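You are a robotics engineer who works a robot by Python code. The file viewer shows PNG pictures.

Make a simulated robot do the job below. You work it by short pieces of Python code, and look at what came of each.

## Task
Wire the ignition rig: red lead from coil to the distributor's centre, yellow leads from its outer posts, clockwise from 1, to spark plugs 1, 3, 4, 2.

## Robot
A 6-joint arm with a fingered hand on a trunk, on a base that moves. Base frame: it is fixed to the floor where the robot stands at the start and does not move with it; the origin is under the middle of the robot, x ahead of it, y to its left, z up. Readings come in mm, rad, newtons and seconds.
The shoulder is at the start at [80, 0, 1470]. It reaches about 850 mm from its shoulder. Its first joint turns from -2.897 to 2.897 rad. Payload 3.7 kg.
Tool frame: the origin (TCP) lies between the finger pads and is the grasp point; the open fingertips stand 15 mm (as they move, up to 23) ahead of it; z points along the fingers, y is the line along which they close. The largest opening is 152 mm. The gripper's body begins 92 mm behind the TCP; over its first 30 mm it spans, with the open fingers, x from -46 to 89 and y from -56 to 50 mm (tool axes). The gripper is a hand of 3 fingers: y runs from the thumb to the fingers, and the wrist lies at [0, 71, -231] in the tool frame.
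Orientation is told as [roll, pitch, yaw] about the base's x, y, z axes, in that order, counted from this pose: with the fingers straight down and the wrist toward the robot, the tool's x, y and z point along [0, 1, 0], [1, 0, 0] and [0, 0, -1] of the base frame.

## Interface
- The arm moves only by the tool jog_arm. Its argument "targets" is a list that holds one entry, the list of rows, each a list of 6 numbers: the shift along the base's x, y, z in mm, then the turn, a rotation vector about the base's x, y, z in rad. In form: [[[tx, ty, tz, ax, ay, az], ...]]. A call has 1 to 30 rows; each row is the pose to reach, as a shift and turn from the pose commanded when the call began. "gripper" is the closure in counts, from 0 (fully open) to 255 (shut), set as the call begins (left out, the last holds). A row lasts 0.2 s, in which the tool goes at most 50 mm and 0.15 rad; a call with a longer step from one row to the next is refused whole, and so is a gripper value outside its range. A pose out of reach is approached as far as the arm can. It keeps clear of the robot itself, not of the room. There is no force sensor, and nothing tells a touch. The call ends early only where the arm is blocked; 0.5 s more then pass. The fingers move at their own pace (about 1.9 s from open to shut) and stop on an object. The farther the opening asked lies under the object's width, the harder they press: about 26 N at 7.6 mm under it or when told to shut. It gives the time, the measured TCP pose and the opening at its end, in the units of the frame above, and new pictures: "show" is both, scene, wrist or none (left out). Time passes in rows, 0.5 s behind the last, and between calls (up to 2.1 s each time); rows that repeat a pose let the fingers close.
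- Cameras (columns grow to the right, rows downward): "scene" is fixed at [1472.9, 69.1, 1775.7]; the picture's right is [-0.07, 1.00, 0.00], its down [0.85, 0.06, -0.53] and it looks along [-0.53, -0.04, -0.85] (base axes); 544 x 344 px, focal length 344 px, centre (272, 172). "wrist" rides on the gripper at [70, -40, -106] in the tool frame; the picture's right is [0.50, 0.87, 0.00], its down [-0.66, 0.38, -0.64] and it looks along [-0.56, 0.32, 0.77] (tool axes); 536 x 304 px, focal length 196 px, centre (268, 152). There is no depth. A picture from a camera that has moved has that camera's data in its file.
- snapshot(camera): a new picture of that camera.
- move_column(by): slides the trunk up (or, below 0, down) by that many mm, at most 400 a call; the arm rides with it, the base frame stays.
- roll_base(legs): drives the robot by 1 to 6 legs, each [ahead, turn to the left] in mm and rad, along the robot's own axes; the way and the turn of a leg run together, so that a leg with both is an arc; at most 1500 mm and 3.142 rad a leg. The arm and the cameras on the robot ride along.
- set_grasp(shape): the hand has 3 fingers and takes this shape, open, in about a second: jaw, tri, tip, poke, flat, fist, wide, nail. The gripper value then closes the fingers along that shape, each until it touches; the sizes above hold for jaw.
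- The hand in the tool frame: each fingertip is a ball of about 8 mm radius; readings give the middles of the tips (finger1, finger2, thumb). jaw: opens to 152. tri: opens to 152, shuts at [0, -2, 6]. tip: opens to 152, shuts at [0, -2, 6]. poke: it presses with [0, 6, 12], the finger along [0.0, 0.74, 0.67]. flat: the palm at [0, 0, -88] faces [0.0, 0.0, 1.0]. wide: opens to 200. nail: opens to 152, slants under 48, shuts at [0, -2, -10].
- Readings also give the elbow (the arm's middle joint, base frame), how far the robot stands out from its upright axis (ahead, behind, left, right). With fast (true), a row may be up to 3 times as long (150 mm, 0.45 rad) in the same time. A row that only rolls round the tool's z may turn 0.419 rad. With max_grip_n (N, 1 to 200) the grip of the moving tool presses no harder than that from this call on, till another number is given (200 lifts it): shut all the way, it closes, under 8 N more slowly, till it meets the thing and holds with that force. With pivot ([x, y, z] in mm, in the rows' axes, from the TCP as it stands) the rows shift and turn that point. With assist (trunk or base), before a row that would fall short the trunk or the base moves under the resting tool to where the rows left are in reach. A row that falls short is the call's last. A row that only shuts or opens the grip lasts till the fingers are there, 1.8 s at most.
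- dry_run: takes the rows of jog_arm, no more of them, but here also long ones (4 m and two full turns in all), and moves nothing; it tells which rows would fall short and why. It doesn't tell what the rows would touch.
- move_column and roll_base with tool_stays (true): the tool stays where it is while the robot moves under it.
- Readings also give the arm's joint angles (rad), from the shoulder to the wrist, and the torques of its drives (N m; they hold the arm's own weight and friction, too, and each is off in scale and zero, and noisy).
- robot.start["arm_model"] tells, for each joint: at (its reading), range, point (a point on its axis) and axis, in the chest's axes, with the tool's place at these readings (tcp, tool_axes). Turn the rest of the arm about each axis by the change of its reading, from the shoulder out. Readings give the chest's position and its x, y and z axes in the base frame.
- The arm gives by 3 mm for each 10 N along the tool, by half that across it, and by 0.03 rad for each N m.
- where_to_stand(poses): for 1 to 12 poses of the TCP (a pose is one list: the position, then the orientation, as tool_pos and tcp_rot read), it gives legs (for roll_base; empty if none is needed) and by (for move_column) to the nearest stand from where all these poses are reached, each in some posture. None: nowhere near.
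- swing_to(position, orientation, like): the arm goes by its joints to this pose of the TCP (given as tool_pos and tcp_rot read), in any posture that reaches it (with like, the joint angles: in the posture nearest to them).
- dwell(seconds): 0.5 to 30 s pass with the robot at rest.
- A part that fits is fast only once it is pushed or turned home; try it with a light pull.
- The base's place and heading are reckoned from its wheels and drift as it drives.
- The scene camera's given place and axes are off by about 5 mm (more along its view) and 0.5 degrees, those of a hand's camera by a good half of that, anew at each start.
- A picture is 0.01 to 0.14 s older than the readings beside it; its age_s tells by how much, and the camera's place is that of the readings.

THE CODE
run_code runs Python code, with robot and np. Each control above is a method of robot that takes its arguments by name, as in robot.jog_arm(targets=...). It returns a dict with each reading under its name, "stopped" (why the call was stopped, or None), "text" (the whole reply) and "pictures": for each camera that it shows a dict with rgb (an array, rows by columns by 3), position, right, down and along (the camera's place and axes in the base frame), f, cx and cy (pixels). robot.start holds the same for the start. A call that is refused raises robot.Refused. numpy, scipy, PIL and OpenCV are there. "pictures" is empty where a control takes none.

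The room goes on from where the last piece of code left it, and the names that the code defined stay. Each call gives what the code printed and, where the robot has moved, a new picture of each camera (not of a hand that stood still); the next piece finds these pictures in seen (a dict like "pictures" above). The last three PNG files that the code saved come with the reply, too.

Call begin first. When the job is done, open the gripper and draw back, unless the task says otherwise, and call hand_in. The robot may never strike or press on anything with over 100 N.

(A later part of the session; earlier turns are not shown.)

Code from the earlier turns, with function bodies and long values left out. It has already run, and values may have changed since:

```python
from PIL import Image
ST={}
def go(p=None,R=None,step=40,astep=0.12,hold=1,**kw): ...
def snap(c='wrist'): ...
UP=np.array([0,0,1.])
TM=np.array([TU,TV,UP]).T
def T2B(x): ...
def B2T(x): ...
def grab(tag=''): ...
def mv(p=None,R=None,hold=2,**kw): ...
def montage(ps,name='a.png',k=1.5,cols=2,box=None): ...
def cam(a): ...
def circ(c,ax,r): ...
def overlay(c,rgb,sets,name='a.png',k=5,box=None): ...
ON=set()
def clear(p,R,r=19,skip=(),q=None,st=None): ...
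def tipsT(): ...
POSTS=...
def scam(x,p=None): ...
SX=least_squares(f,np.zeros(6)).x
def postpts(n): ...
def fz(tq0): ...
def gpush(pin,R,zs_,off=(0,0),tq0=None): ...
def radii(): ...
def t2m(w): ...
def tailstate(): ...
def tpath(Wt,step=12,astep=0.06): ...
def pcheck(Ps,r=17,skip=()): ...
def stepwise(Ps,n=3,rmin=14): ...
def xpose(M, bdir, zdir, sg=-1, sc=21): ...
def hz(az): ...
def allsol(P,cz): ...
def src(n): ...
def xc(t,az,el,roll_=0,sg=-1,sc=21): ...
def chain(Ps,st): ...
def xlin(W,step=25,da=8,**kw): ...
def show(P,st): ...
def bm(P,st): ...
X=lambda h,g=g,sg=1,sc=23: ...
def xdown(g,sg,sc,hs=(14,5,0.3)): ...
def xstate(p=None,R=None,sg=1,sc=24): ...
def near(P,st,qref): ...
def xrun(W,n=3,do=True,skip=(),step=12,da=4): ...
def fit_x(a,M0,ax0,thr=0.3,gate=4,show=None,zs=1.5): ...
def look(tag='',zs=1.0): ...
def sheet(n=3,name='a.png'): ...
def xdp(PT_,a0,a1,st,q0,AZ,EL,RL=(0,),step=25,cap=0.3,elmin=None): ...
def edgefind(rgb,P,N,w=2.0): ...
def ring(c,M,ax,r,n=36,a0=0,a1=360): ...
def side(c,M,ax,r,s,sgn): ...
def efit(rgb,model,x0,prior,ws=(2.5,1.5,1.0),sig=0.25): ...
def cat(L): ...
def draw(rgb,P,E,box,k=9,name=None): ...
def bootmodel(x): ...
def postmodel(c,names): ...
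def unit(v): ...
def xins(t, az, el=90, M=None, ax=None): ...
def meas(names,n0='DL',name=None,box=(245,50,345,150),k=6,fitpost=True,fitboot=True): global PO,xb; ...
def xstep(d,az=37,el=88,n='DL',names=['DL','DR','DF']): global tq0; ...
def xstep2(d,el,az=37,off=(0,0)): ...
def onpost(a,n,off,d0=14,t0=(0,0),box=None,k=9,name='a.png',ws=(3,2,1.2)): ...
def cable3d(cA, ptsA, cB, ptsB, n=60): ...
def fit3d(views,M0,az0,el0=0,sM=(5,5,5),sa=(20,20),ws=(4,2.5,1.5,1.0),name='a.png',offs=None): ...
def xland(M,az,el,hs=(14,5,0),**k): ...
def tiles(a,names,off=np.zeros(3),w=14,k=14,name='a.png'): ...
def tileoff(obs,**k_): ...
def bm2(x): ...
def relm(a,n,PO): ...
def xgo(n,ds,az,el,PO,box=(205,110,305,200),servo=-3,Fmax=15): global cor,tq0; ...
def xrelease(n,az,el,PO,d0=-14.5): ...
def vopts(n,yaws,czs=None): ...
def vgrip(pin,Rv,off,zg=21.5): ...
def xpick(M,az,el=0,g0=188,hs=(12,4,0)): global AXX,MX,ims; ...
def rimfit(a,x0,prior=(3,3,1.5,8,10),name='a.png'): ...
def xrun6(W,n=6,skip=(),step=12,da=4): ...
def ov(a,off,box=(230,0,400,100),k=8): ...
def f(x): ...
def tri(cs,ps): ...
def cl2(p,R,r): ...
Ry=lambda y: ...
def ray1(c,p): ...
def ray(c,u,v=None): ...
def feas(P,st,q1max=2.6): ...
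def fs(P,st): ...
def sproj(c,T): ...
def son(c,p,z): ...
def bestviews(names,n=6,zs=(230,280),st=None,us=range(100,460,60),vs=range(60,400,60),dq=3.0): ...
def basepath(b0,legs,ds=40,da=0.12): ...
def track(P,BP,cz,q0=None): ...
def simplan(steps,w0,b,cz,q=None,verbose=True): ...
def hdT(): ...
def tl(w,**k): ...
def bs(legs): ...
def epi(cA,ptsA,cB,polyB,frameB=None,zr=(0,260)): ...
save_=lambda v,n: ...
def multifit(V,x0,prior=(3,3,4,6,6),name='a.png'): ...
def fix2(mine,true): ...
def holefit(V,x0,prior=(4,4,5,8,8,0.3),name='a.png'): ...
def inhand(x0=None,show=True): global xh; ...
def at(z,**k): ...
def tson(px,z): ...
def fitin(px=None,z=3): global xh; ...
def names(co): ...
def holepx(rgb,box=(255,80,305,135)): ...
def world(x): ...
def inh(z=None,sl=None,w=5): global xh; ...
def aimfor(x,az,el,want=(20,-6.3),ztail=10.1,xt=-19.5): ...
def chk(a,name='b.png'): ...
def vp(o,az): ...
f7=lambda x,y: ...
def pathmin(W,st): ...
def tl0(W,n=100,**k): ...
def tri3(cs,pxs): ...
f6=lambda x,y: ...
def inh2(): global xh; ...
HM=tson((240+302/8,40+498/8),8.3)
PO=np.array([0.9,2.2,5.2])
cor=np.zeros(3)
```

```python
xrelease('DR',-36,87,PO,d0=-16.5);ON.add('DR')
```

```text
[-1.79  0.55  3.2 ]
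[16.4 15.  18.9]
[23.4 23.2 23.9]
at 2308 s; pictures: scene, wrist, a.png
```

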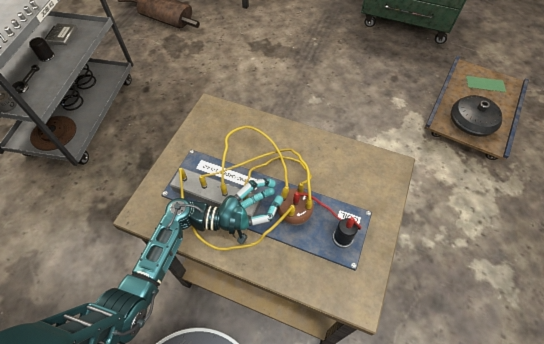

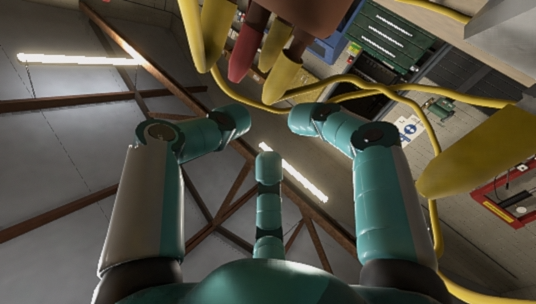

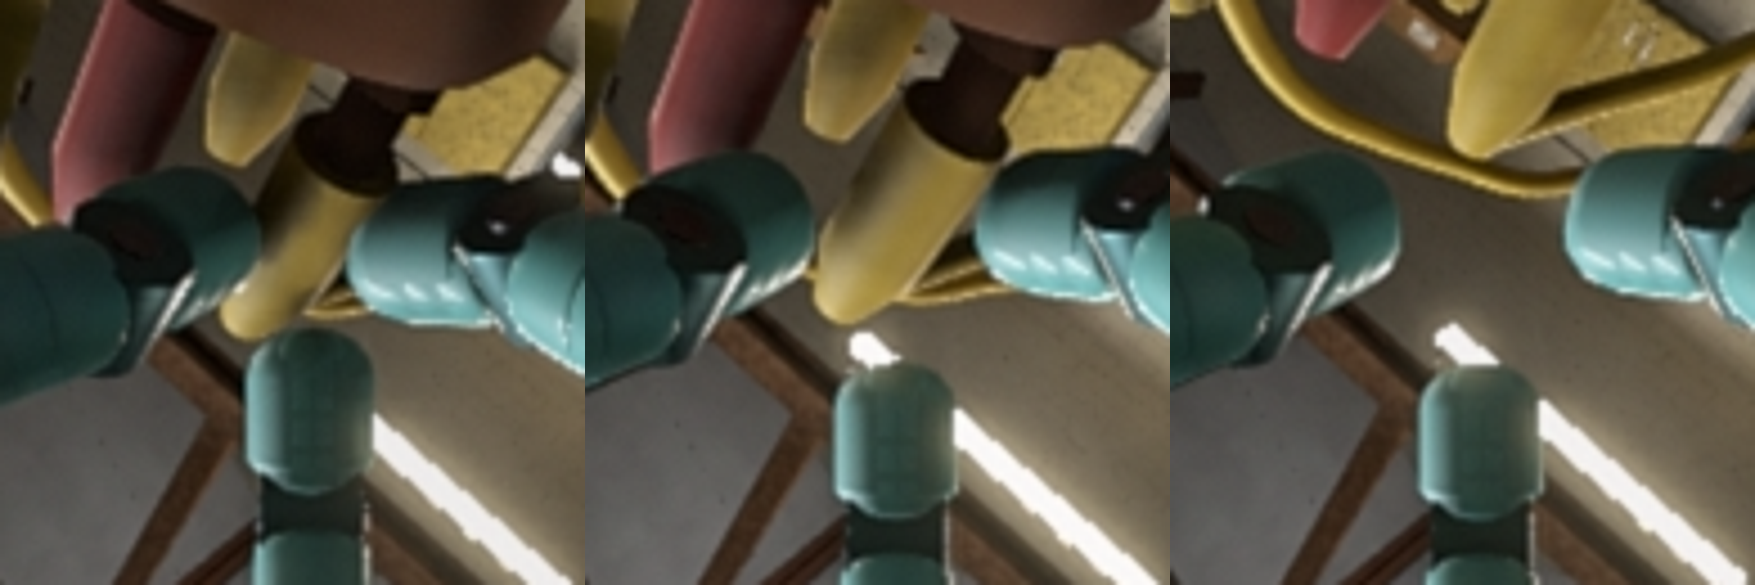

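```python
S5=tl0([[390,425,150,-36,84],[430,400,195,-34,60]],skip=())
S6=tl0([[465,440,210,-25,40]])
montage([S5,S6],'a.png',2.2,1)
sc_=snap('scene');montage([sc_],'b.png',5,1,(160,110,380,270))
```

```text
ok; min margin 0.30 end [ 1.06  0.32  0.    1.88 -1.18 -1.7  -0.99]
clear (10.3, 'P1')
ok; min margin 0.16 end [ 1.29  0.44  0.    2.02 -0.9  -1.85 -1.57]
clear (94.7, 'P1')
at 2312 s; pictures: scene, wrist, a.png, b.png
```

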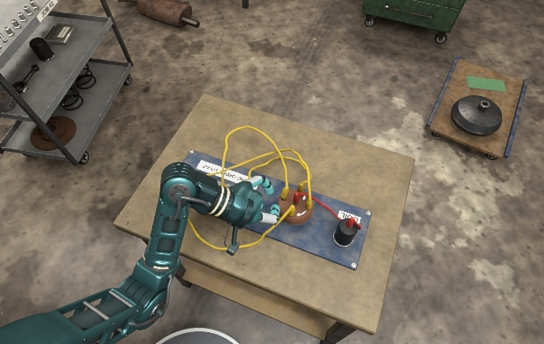

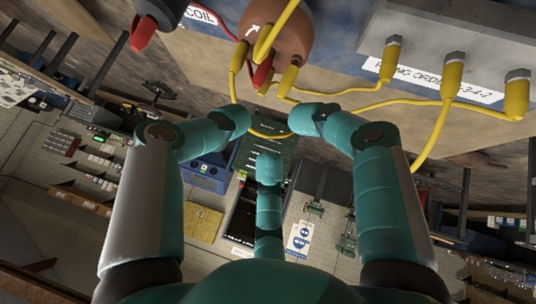

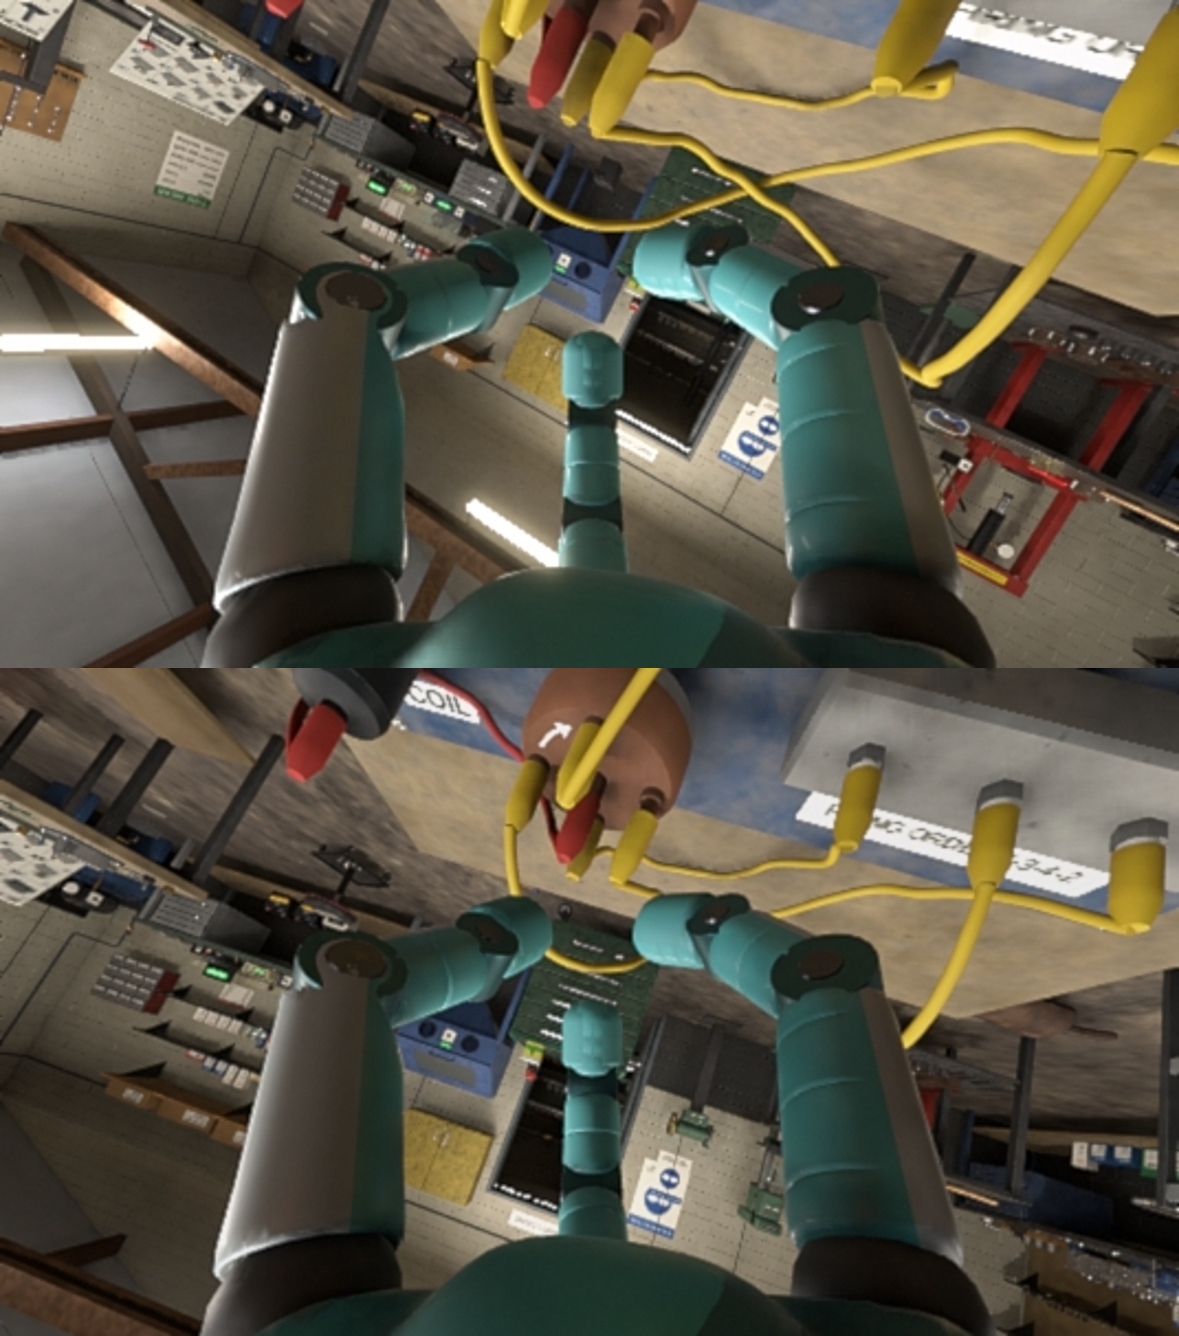

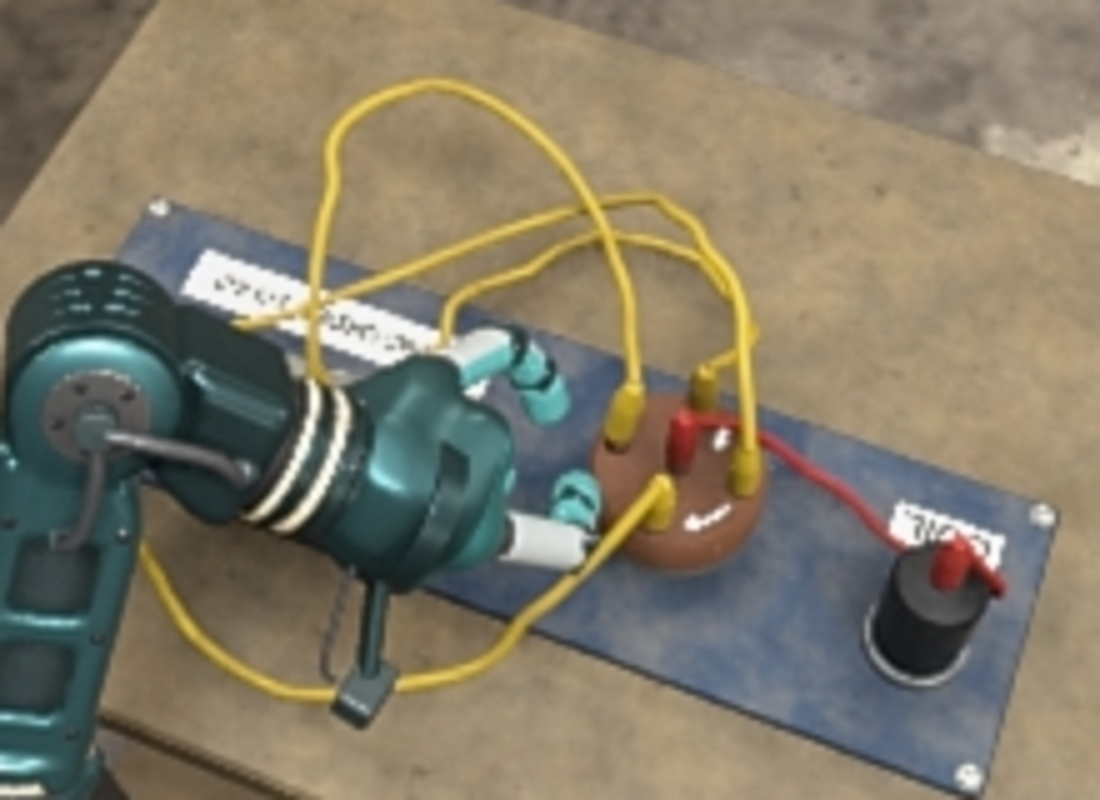

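```python
pinR=np.array(POSTS['DR'])+PO
X_,res_=tri3([cam(S5),cam(S6)],[(601/2.2,133/2.2),(620/2.2,213/2.2)]);print('top',(X_-pinR).round(1),res_)
X_,res_=tri3([cam(S5),cam(S6)],[(537/2.2,104/2.2),(563/2.2,193/2.2)]);print('DC top',(X_-POSTS['DC']-PO).round(1),res_)
X_,res_=tri3([cam(S5),cam(S6)],[(568/2.2,124/2.2),(573/2.2,210/2.2)]);print('DN top',(X_-POSTS['DN']-PO).round(1),res_)
cs_=scam(SX,sc_);g5=lambda x,y:(160+x/5,110+y/5)
print('scene top',(son(cs_,g5(633,386),140)-POSTS['DR']).round(1),(son(cs_,g5(686,414),143)-POSTS['DC']).round(1),(son(cs_,g5(706,370),133)-POSTS['DN']).round(1))
for p in [(632,330),(622,265),(595,205)]:
    print([(son(cs_,g5(*p),z)-POSTS['DR']).round().tolist() for z in (130,150,170)])
vopts('DR',np.radians([-30,-45,-60,90,210,195,180]))
```

```text
top [-2.6  1.6 30. ] [[-0.1, -0.6], [0.1, 0.5]]
DC top [ 2.5 -0.5 20. ] [[0.0, 0.2], [-0.0, -0.1]]
DN top [ 6.9 -2.2 22.2] [[-0.1, -0.5], [0.1, 0.4]]
scene top [-6.8  4.5 33. ] [ 0.2  0.1 25.8] [ 2.2 -0.2 26. ]
[[-45.0, -10.0, 23.0], [-34.0, -7.0, 43.0], [-22.0, -3.0, 63.0]]
[[-83.0, -31.0, 23.0], [-71.0, -27.0, 43.0], [-59.0, -23.0, 63.0]]
[[-116.0, -60.0, 23.0], [-103.0, -56.0, 43.0], [-90.0, -51.0, 63.0]]
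yaw -0.5235987755982988 (-0.1, 'DF', 4) [(np.float64(1338.1), [(np.float64(0.09), [-0.2, -1.1, -2.9]), (np.float64(0.06), [-0.1, -1.4, -2.9])])]
yaw -0.7853981633974483 (-3.4, 'DN', 28) [(np.float64(1338.1), [(np.float64(0.4), [-0.3, -1.2, -2.6]), (np.float64(0.32), [-0.3, -1.4, -2.7])])]
yaw -1.0471975511965976 (-0.6, 'DC', 26) [(np.float64(1338.1), [(np.float64(0.7), [-0.5, -1.3, -2.3]), (np.float64(0.53), [-0.5, -1.5, -2.4])])]
yaw 1.5707963267948966 (-0.1, 'DF', 16) [(np.float64(1338.1), [])]
yaw 3.6651914291880923 (-0.1, 'DF', 28) [(np.float64(1338.1), [])]
yaw 3.4033920413889427 (-3.4, 'DN', 16) [(np.float64(1338.1), [])]
yaw 3.141592653589793 (-0.6, 'DC', 14) [(np.float64(1338.1), [])]
at 2312 s; pictures: none, as the robot has not moved
```

```python
Rv=Ry(-33)
tl0([[460,460,220,0,20],[420,470,205,50,0]])
mv(T2B(pinR+[-3,1.5,90]),Rv,step=10,astep=0.08,gripper=198,max_grip_n=200)
mv(T2B(pinR+[-3,1.5,60]),Rv,step=6,hold=3);a=grab()
print((ST['p']-ST['cp'])@TM,ST['q'],radii())
c_=cam(a)
Image.fromarray(overlay(c_,a['rgb'],[(p+TM@PO,(0,255,255),True) for p in postpts('DR')]+[(np.array([T2B(pinR+[-6,3,30])]),(255,0,255),False)],None,5,(170,20,370,200))).save('a.png')
```

```text
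ok; min margin 0.14 end [ 1.45  0.76  0.    1.54 -0.25 -1.63 -2.85]
clear (64.1, 'DC')
[0.6  0.11 0.15] [ 1.44  0.86  0.    1.16 -0.18 -1.34 -2.89] [25.9 24.8 25.8]
at 2319 s; pictures: scene, wrist, a.png
```

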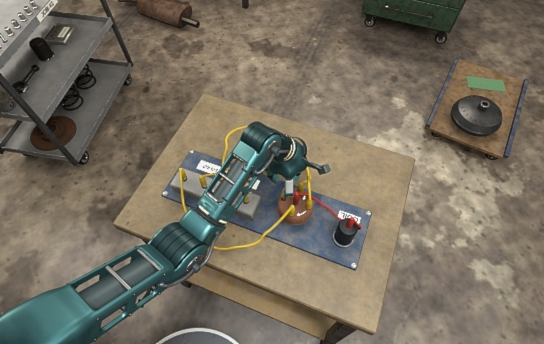

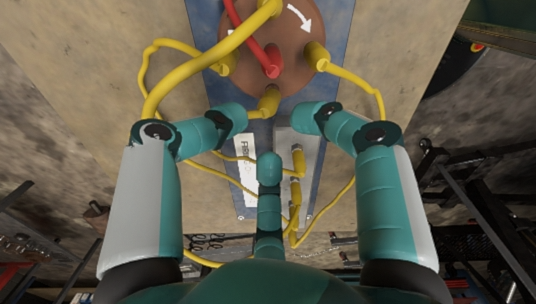

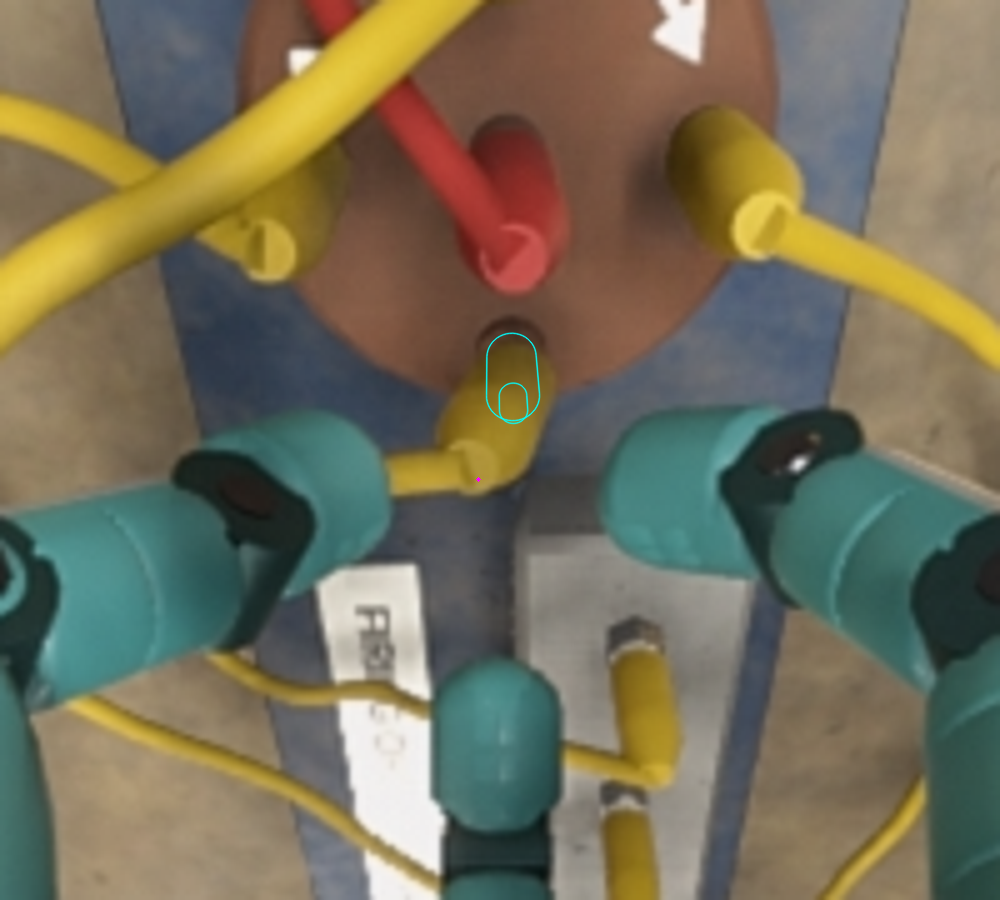

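```python
off=(-4.3,2.0)
mv(T2B(pinR+[*off,48]),Rv,step=5,hold=0)
vgrip(pinR,Rv,off,zg=22)
```

```text
[ 0.01 -1.34  1.05]
[15.1 13.  13.7] [[  9.3   7.8  16.6]
 [ -4.6 -11.9  16.3]
 [-15.5   8.8  16.7]]
at 2326 s; pictures: scene, wrist, b.png
```

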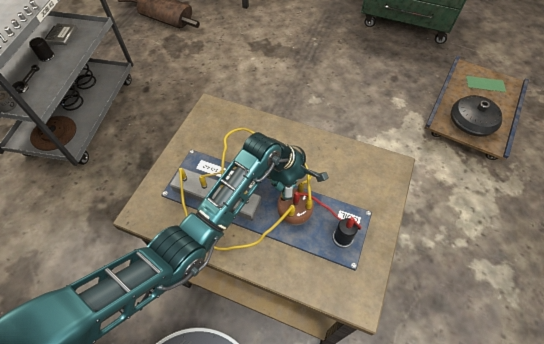

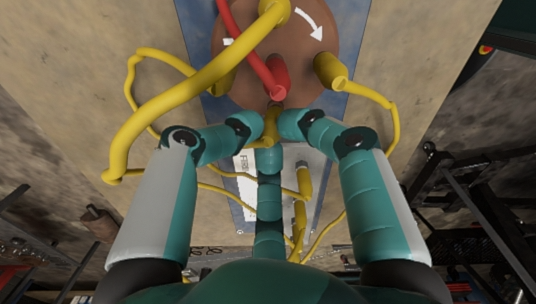

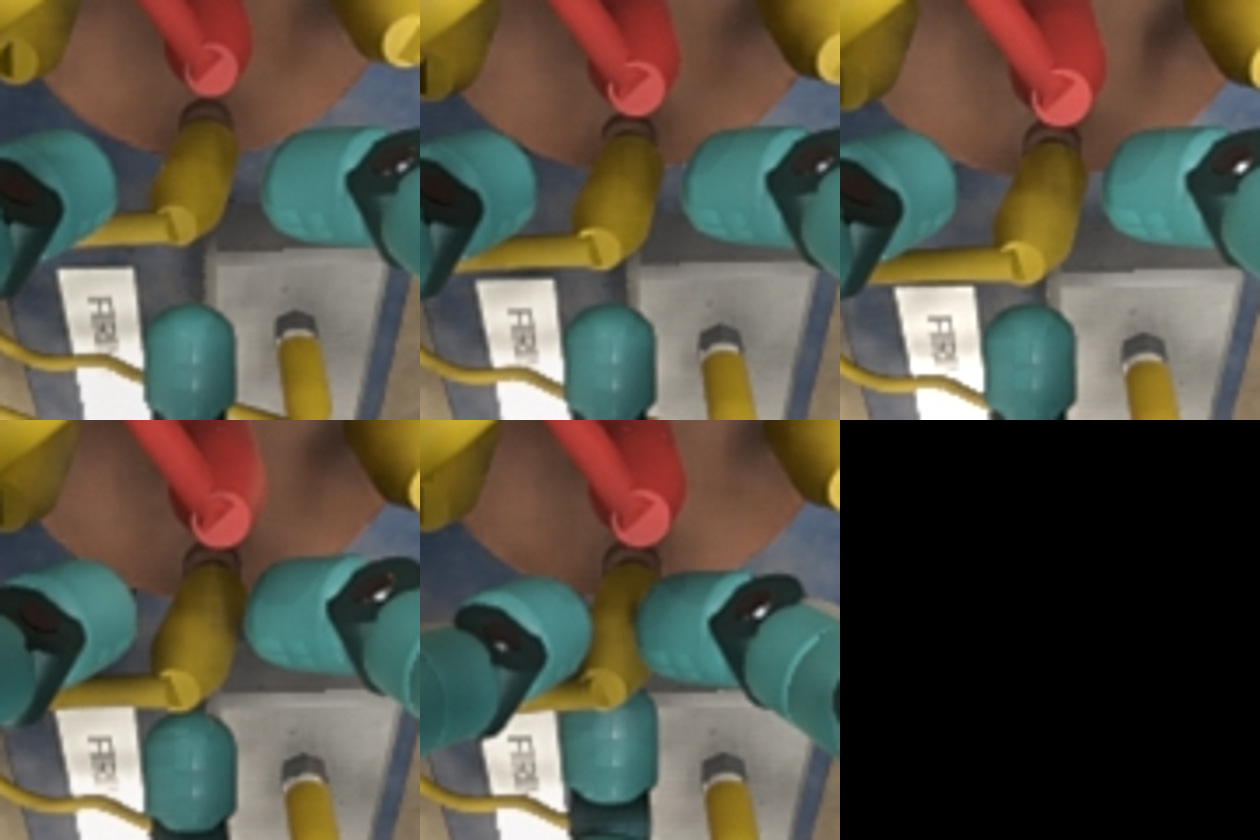

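```python
tq0=np.array(ST['r']['joint torques']);L=[]
for o_ in ((-2.2,1.2),(0,0.3)):
    mv(T2B(pinR+[*o_,21.5]),Rv,step=1.2,hold=2);L.append(grab());print(fz(tq0).round(1),(tipsT().mean(0)-pinR).round(1),radii())
for F in (14,20):
    go(gripper=255,max_grip_n=F,hold=3);L.append(grab());print(fz(tq0).round(1),(tipsT().mean(0)-pinR).round(1),radii())
montage(L,'a.png',4,4,(215,65,325,175))
```

```text
[-1.1  0.1  1.8] [-2.6  2.6 17.8] [15.1 13.  13.7]
[-2.   0.7  1.6] [ 0.2  2.1 17. ] [15.1 13.  13.7]
[-2.   0.8  1.5] [ 0.1  2.1 16.8] [15.1 12.2 13.8]
[-2.   0.7  1.1] [-0.5  2.  16.7] [13.4 12.2 13.8]
at 2330 s; pictures: scene, wrist, a.png
```

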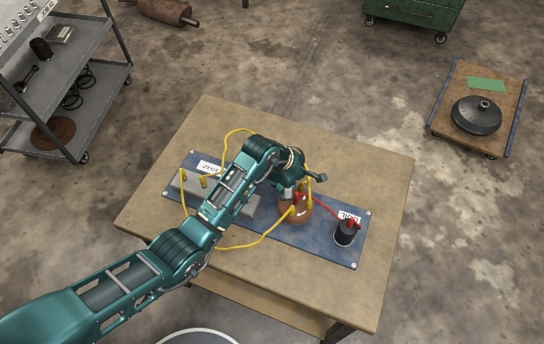

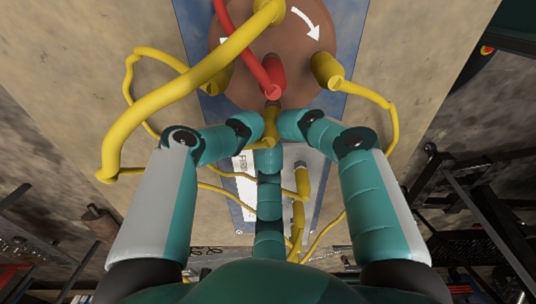

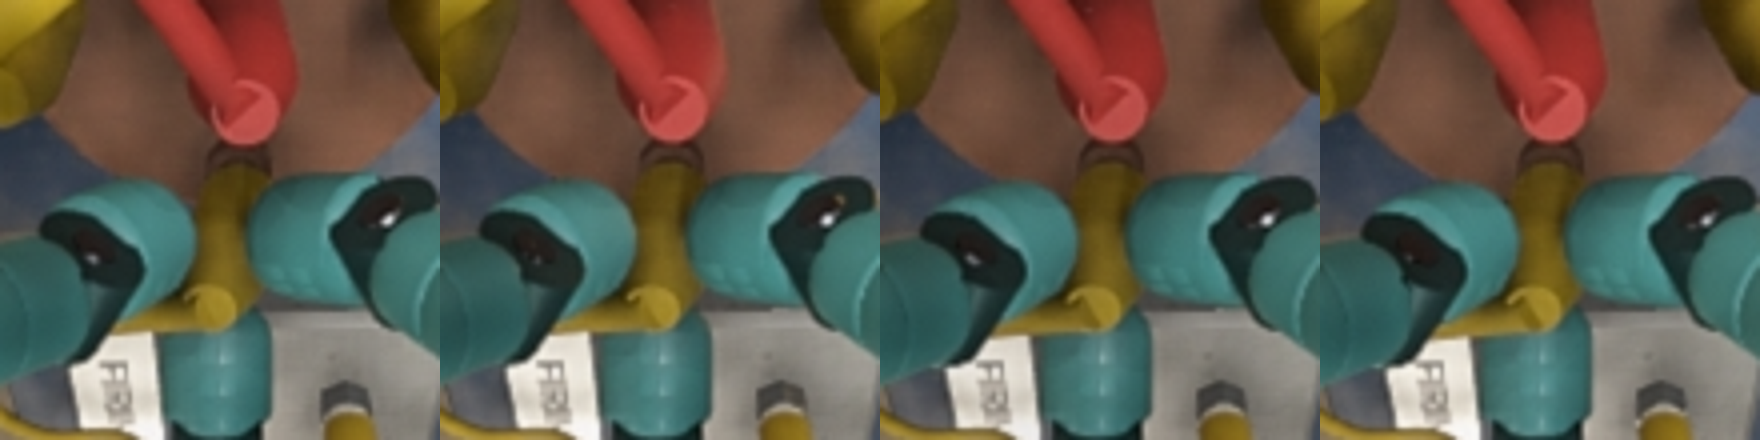

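```python
off=(0,-0.7)
tq0=gpush(pinR,Rv,[20,17,14,11,8,5,2,-1,-4],off,tq0)
```

```text
z 20 err [-0.3  1.8  3.6] F [-1.9  1.1  2.4] tips mean [-0.5  1.6 16.6] r [13.4 12.2 13.8]
z 17 err [-1.3  1.3  3.2] F [-1.1  0.6  2.6] tips mean [-1.5  1.1 13.2] r [13.4 12.2 13.8]
z 14 err [-2.7  2.4  6. ] F [-0.7 -0.   4.7] tips mean [-2.9  2.2 13. ] r [13.4 12.2 13.8]
z 11 err [-2.7  2.4  8.8] F [-0.7  0.1  6.5] tips mean [-2.9  2.2 13.2] r [13.5 12.2 13.8]
z 8 err [-1.6  1.3 11.9] F [-0.4 -0.5 10.3] tips mean [-2.   1.2 14. ] r [13.5 11.9 13.8]
z 5 err [-1.9  1.3 14.1] F [-0.3 -0.6 13. ] tips mean [-2.3  1.2 13.2] r [13.5 11.9 13.8]
z 2 err [-2.4  1.4 16.1] F [ 0.1 -1.3 16.1] tips mean [-2.8  1.3 12.2] r [13.5 11.9 13.8]
z -1 err [-2.4  1.4 18.7] F [ 0.2 -1.2 18.3] tips mean [-2.9  1.3 11.8] r [13.5 11.9 13.8]
z -4 err [-1.9  2.2 21. ] F [-0.8 -0.5 20.3] tips mean [-2.4  2.1 11.1] r [13.5 11.9 13.8]
at 2335 s; pictures: scene, wrist, a.png
```

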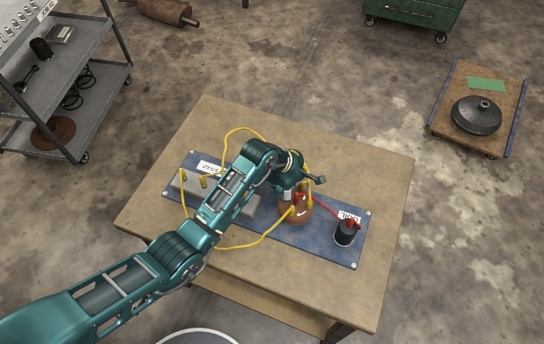

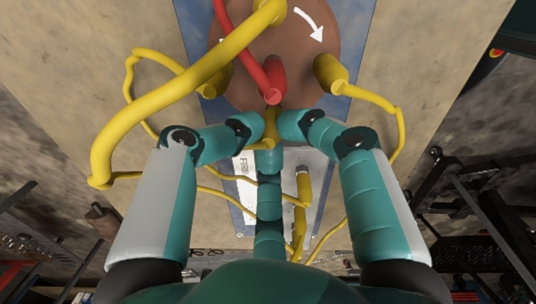

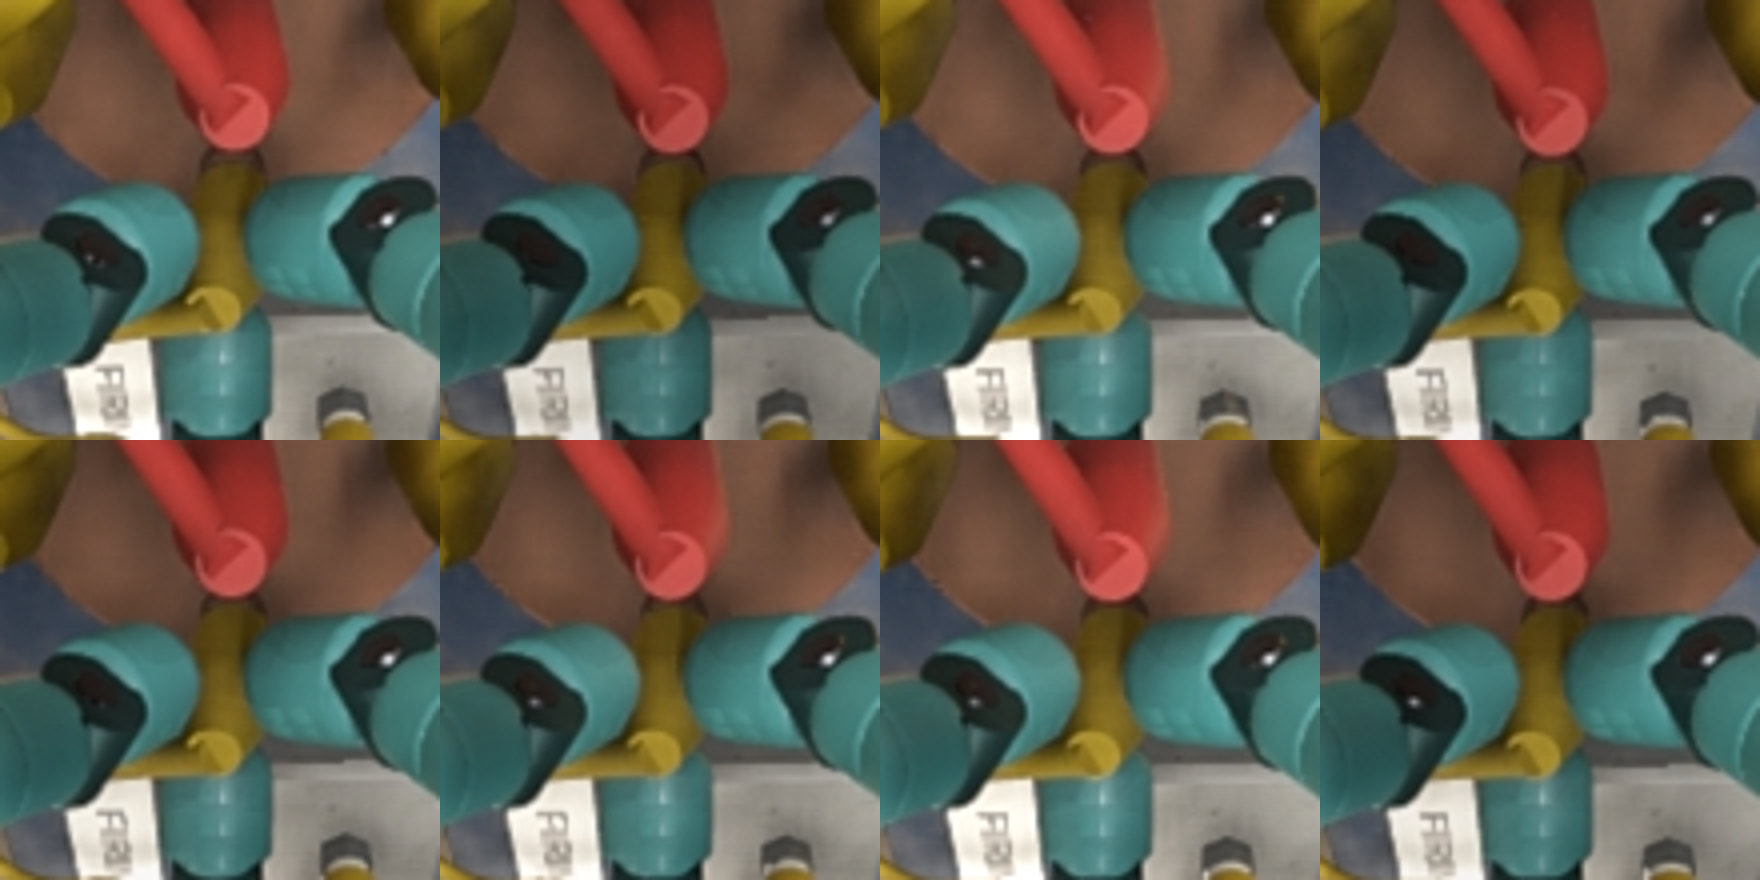

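```python
tq0=gpush(pinR,Rv,[-7,-10,-13],off,tq0)
```

```text
z -7 err [-2.   2.3 23.6] F [-0.4 -0.9 22.6] tips mean [-2.4  2.2 10.7] r [13.5 11.9 13.8]
z -10 err [-1.9  1.  26.7] F [ 1.2 -1.6 25.6] tips mean [-2.4  0.9 10.8] r [13.5 11.9 13.8]
z -13 err [-2.1  1.1 29.2] F [ 2.9 -3.2 28.9] tips mean [-2.3  1.4 11.2] r [14.1 11.9 13.6]
at 2336 s; pictures: scene, wrist, a.png
```

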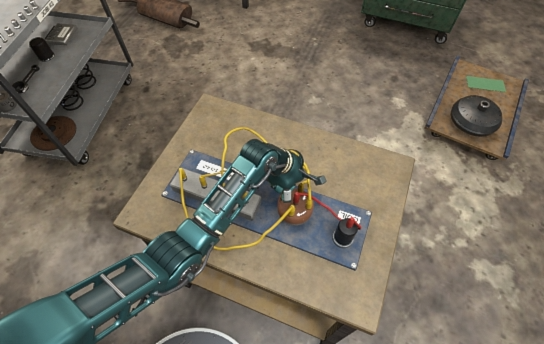

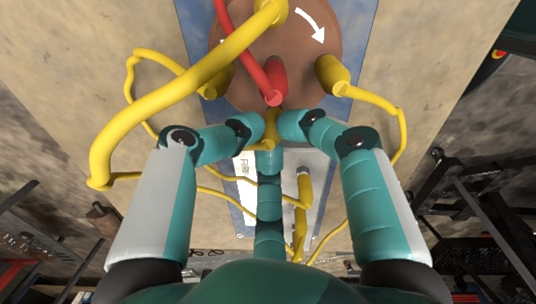

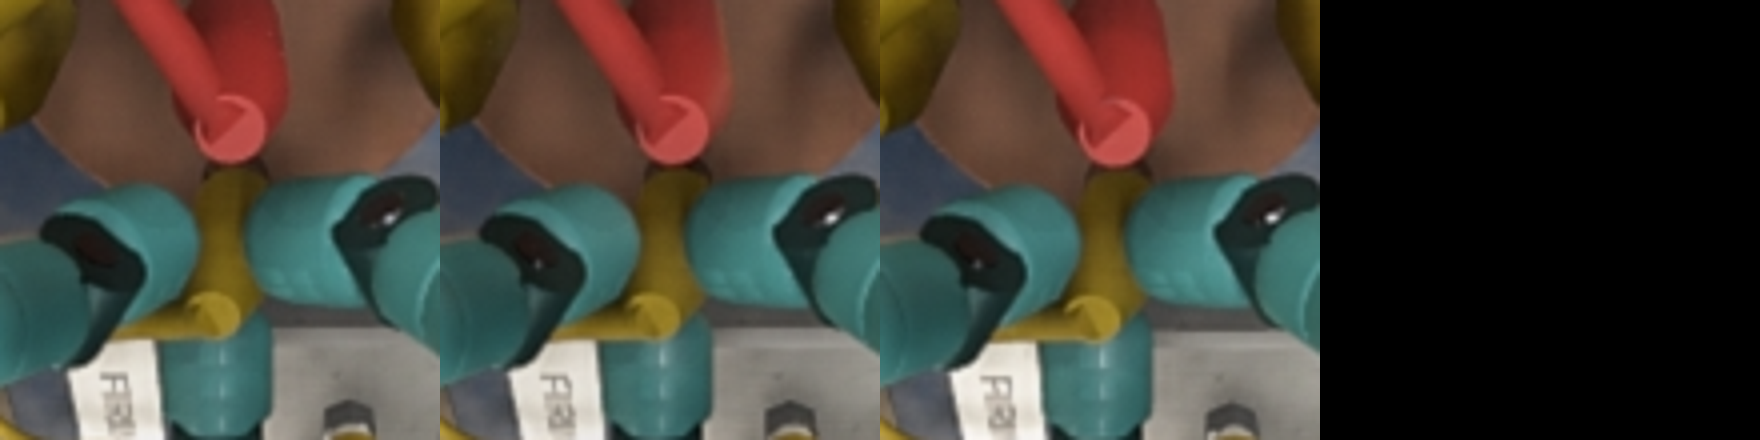

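```python
tq0=gpush(pinR,Rv,[-3,6,14,19,22,15],off,tq0)
```

```text
z -3 err [-1.9  0.8 19.6] F [ 0.4 -1.  18.8] tips mean [-1.8  1.  11.1] r [14.6 11.9 13.6]
z 6 err [-2.1  1.6 11.4] F [-0.4  1.1  9.1] tips mean [-1.8  2.2 11.3] r [15.1 11.9 12.9]
z 14 err [-0.6  0.7  2.8] F [-2.3  0.7  2. ] tips mean [-0.2  1.3 10.7] r [15.1 11.9 12.9]
z 19 err [-1.1 -0.4 -0.6] F [-2.5  1.  -2.9] tips mean [-0.6  0.2 12.3] r [15.1 11.9 12.9]
z 22 err [ 0.5 -1.2  2.1] F [-0.5  0.6 -3.2] tips mean [ 1.  -1.  17.8] r [13.5 11.7 12.9]
z 15 err [-0.4  0.4  5.8] F [ 1.  -0.2  2.5] tips mean [ 0.2  0.5 14.5] r [13.5 11.7 12.9]
at 2343 s; pictures: scene, wrist, a.png
```

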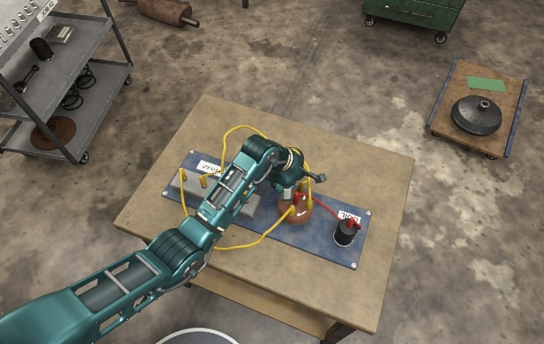

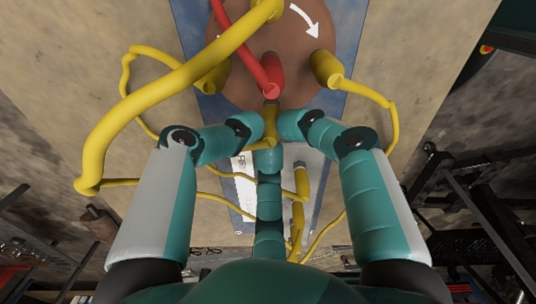

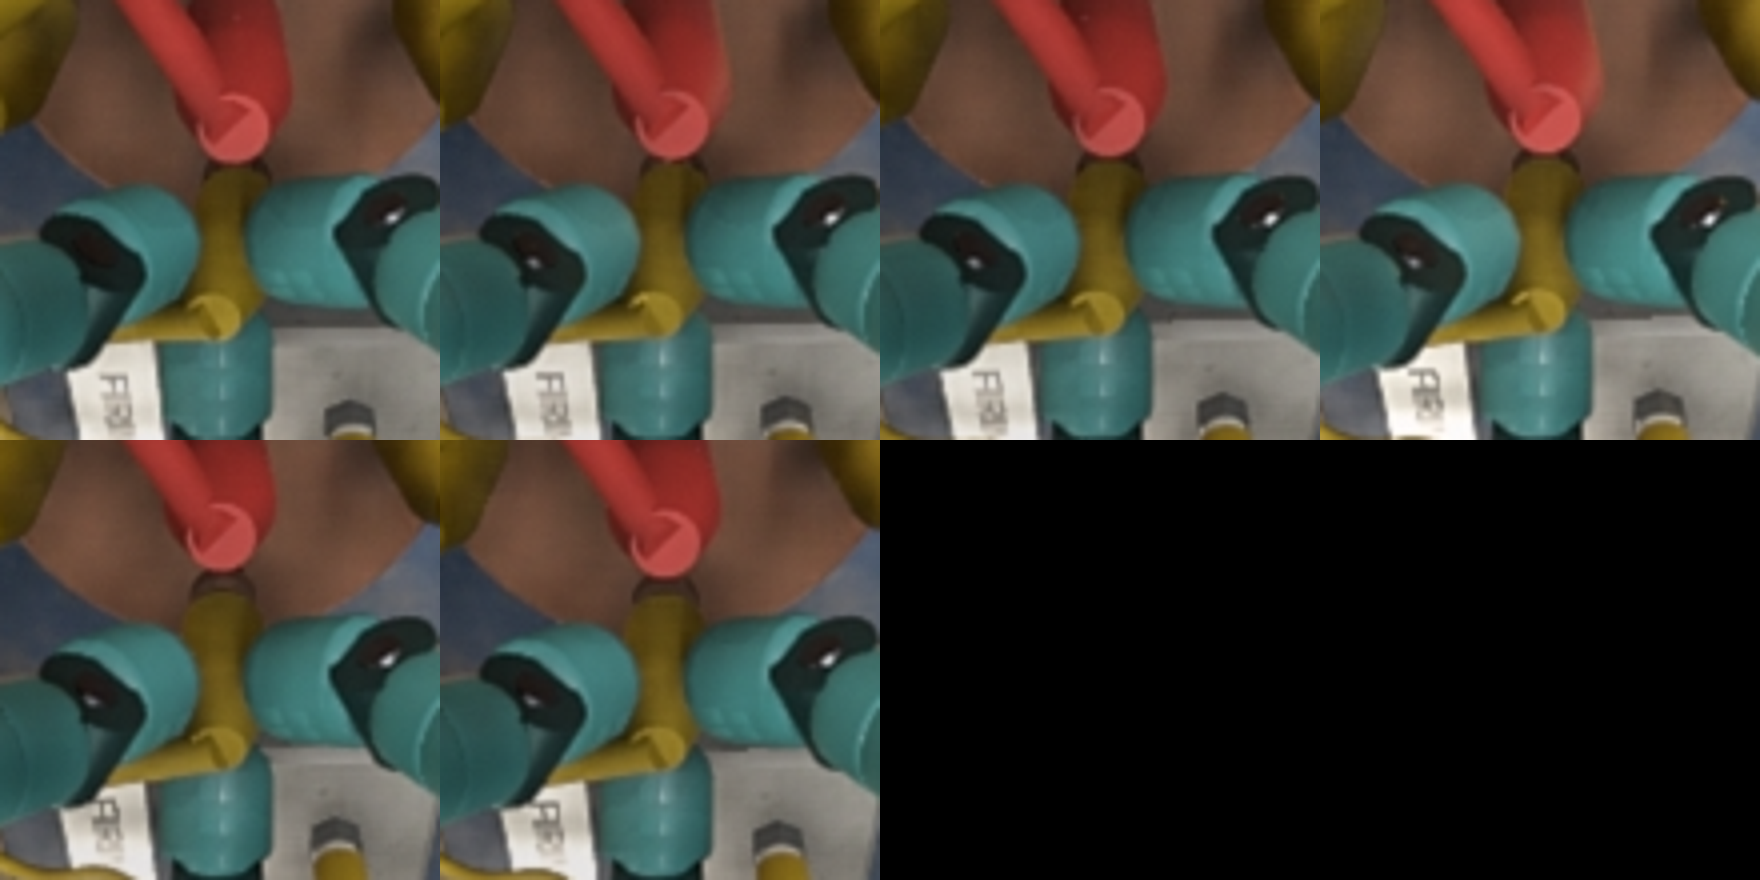

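```python
a=grab();c_=cam(a)
pts=[(np.array([T2B(np.array(POSTS[n])+PO+[0,0,21])]),(0,255,255),False) for n in ('DC','DF','DN','DL')]
pts+=[(circ(T2B(np.array(POSTS[n])+PO+[0,0,21]),UP,4.6),(0,255,255),True) for n in ('DC','DF')]
pts+=[(circ(T2B(np.array(POSTS['DR'])+PO+[0,0,-24]),UP,7.5),(0,255,0),True),(circ(T2B(np.array(POSTS['DC'])+PO+[0,0,-39.2]),UP,51),(0,255,0),True)]
pts+=[(np.array([ST['p']+ST['R']@np.array([0,0,z]) for z in (-10,6,20,35,50)]),(255,0,255),False)]
Image.fromarray(overlay(c_,a['rgb'],pts,None,8,(190,30,360,165))).save('a.png')
print((B2T(ST['p'])-pinR).round(1),np.array(ST['r']['fingertips']))
```

```text
[-0.4 -0.3 20.8] [[ 11.8   6.6   6.2]
 [ -9.8   6.4   5.9]
 [  0.9 -12.9   6.6]]
at 2343 s; pictures: a.png
```

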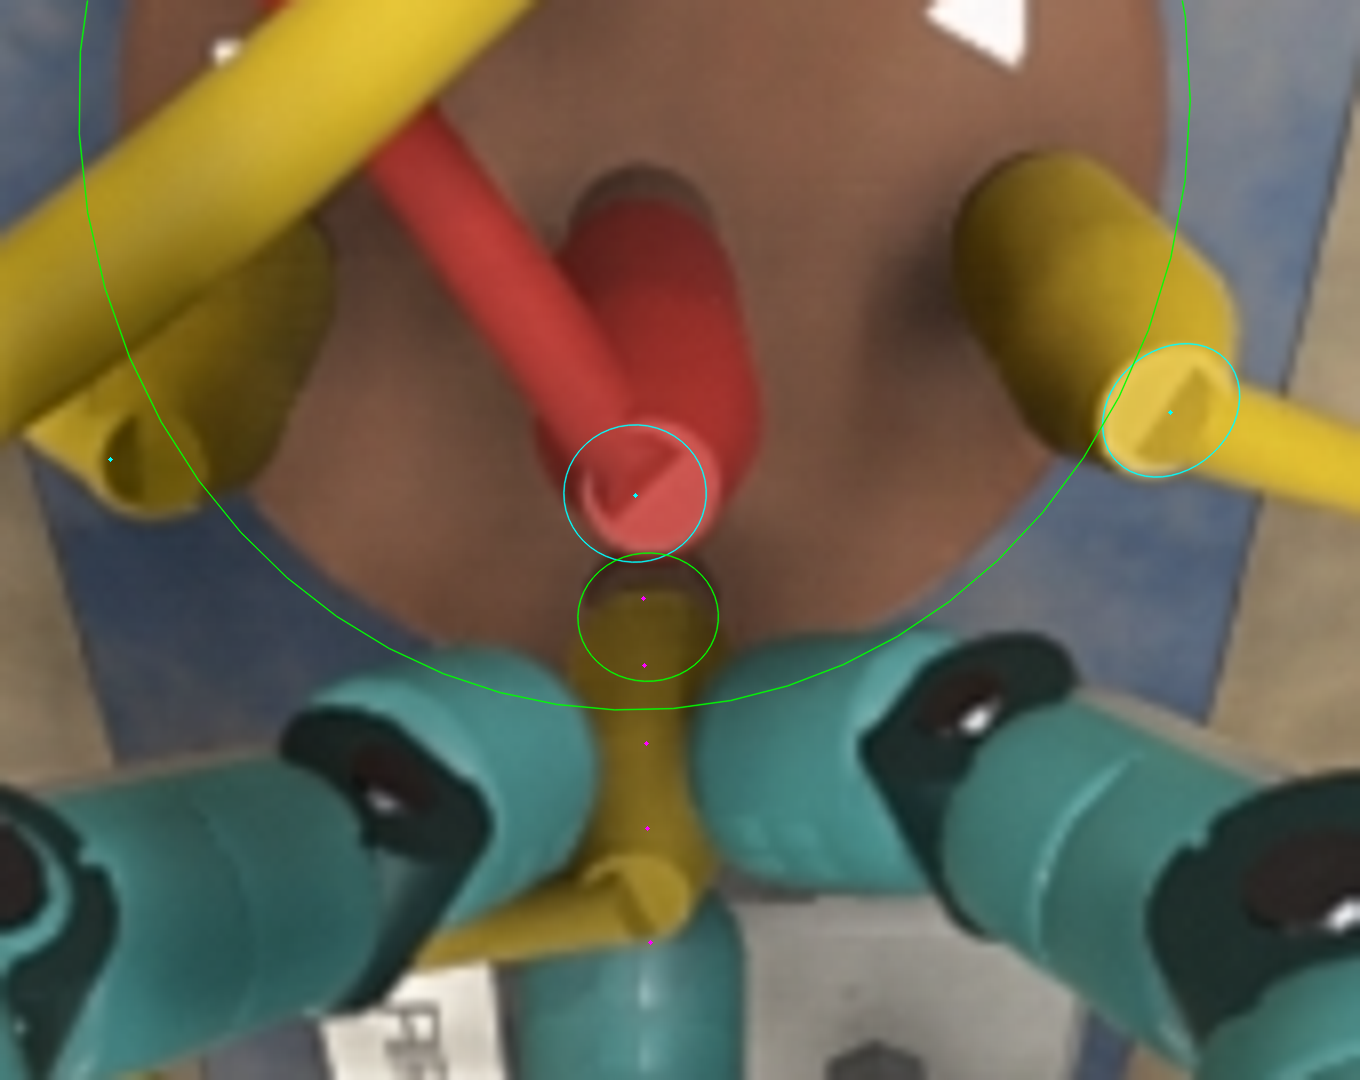

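```python
def gpush2(pin,R,zs_,tgt,off,Fm=30):
    L=[];off=np.array(off,float)
    for z in zs_:
        mv(T2B(pin+[*off,z]),R,step=3,hold=1)
        F=fz(tq0);p=B2T(ST['p'])-pin
        print('z',z,'tcp',p.round(1),'off',off.round(1),'F',F.round(1),'tips z %.1f'%(tipsT()[:,2].mean()-pin[2]),radii())
        L.append(grab());off-=0.7*(p[:2]-tgt)
        if F[2]>Fm or ST['r']['stopped']:break
    montage(L[-8:],'a.png',4,4,(215,65,325,175));return off
off=gpush2(pinR,Rv,[13,11,9,7,5,2,-1,-4],np.array([0.5,0]),(1.2,-1.0))
```

```text
z 13 tcp [-0.6 -1.4 19.9] off [ 1.2 -1. ] F [ 0.2 -0.   3.5] tips z 13.6 [13.5 11.7 12.9]
z 11 tcp [ 0.6 -0.8 20.2] off [ 1.9 -0.1] F [-0.5 -1.1  5.3] tips z 13.9 [13.5 11.7 12.9]
z 9 tcp [ 0.8 -0.6 20. ] off [1.8 0.5] F [-0.5 -1.8  6.2] tips z 13.7 [13.5 11.7 12.9]
z 7 tcp [ 0.6  0.3 17.9] off [1.6 0.9] F [-0.5 -2.   7.5] tips z 11.6 [13.5 11.7 12.9]
z 5 tcp [-0.4 -0.6 18.6] off [1.6 0.7] F [-0.6 -1.2  9.2] tips z 12.3 [13.5 11.7 12.9]
z 2 tcp [ 1.7  0.  17.2] off [2.2 1.1] F [-0.9 -2.7 12.1] tips z 10.9 [13.5 11.7 12.9]
z -1 tcp [ 0.   0.6 13.9] off [1.4 1.1] F [ 0.  -2.9 10.6] tips z 7.6 [13.5 11.7 12.9]
z -4 tcp [ 0.2  0.5 13.6] off [1.7 0.7] F [-0.4 -3.  13. ] tips z 7.3 [13.5 11.7 12.9]
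at 2348 s; pictures: scene, wrist, a.png
```

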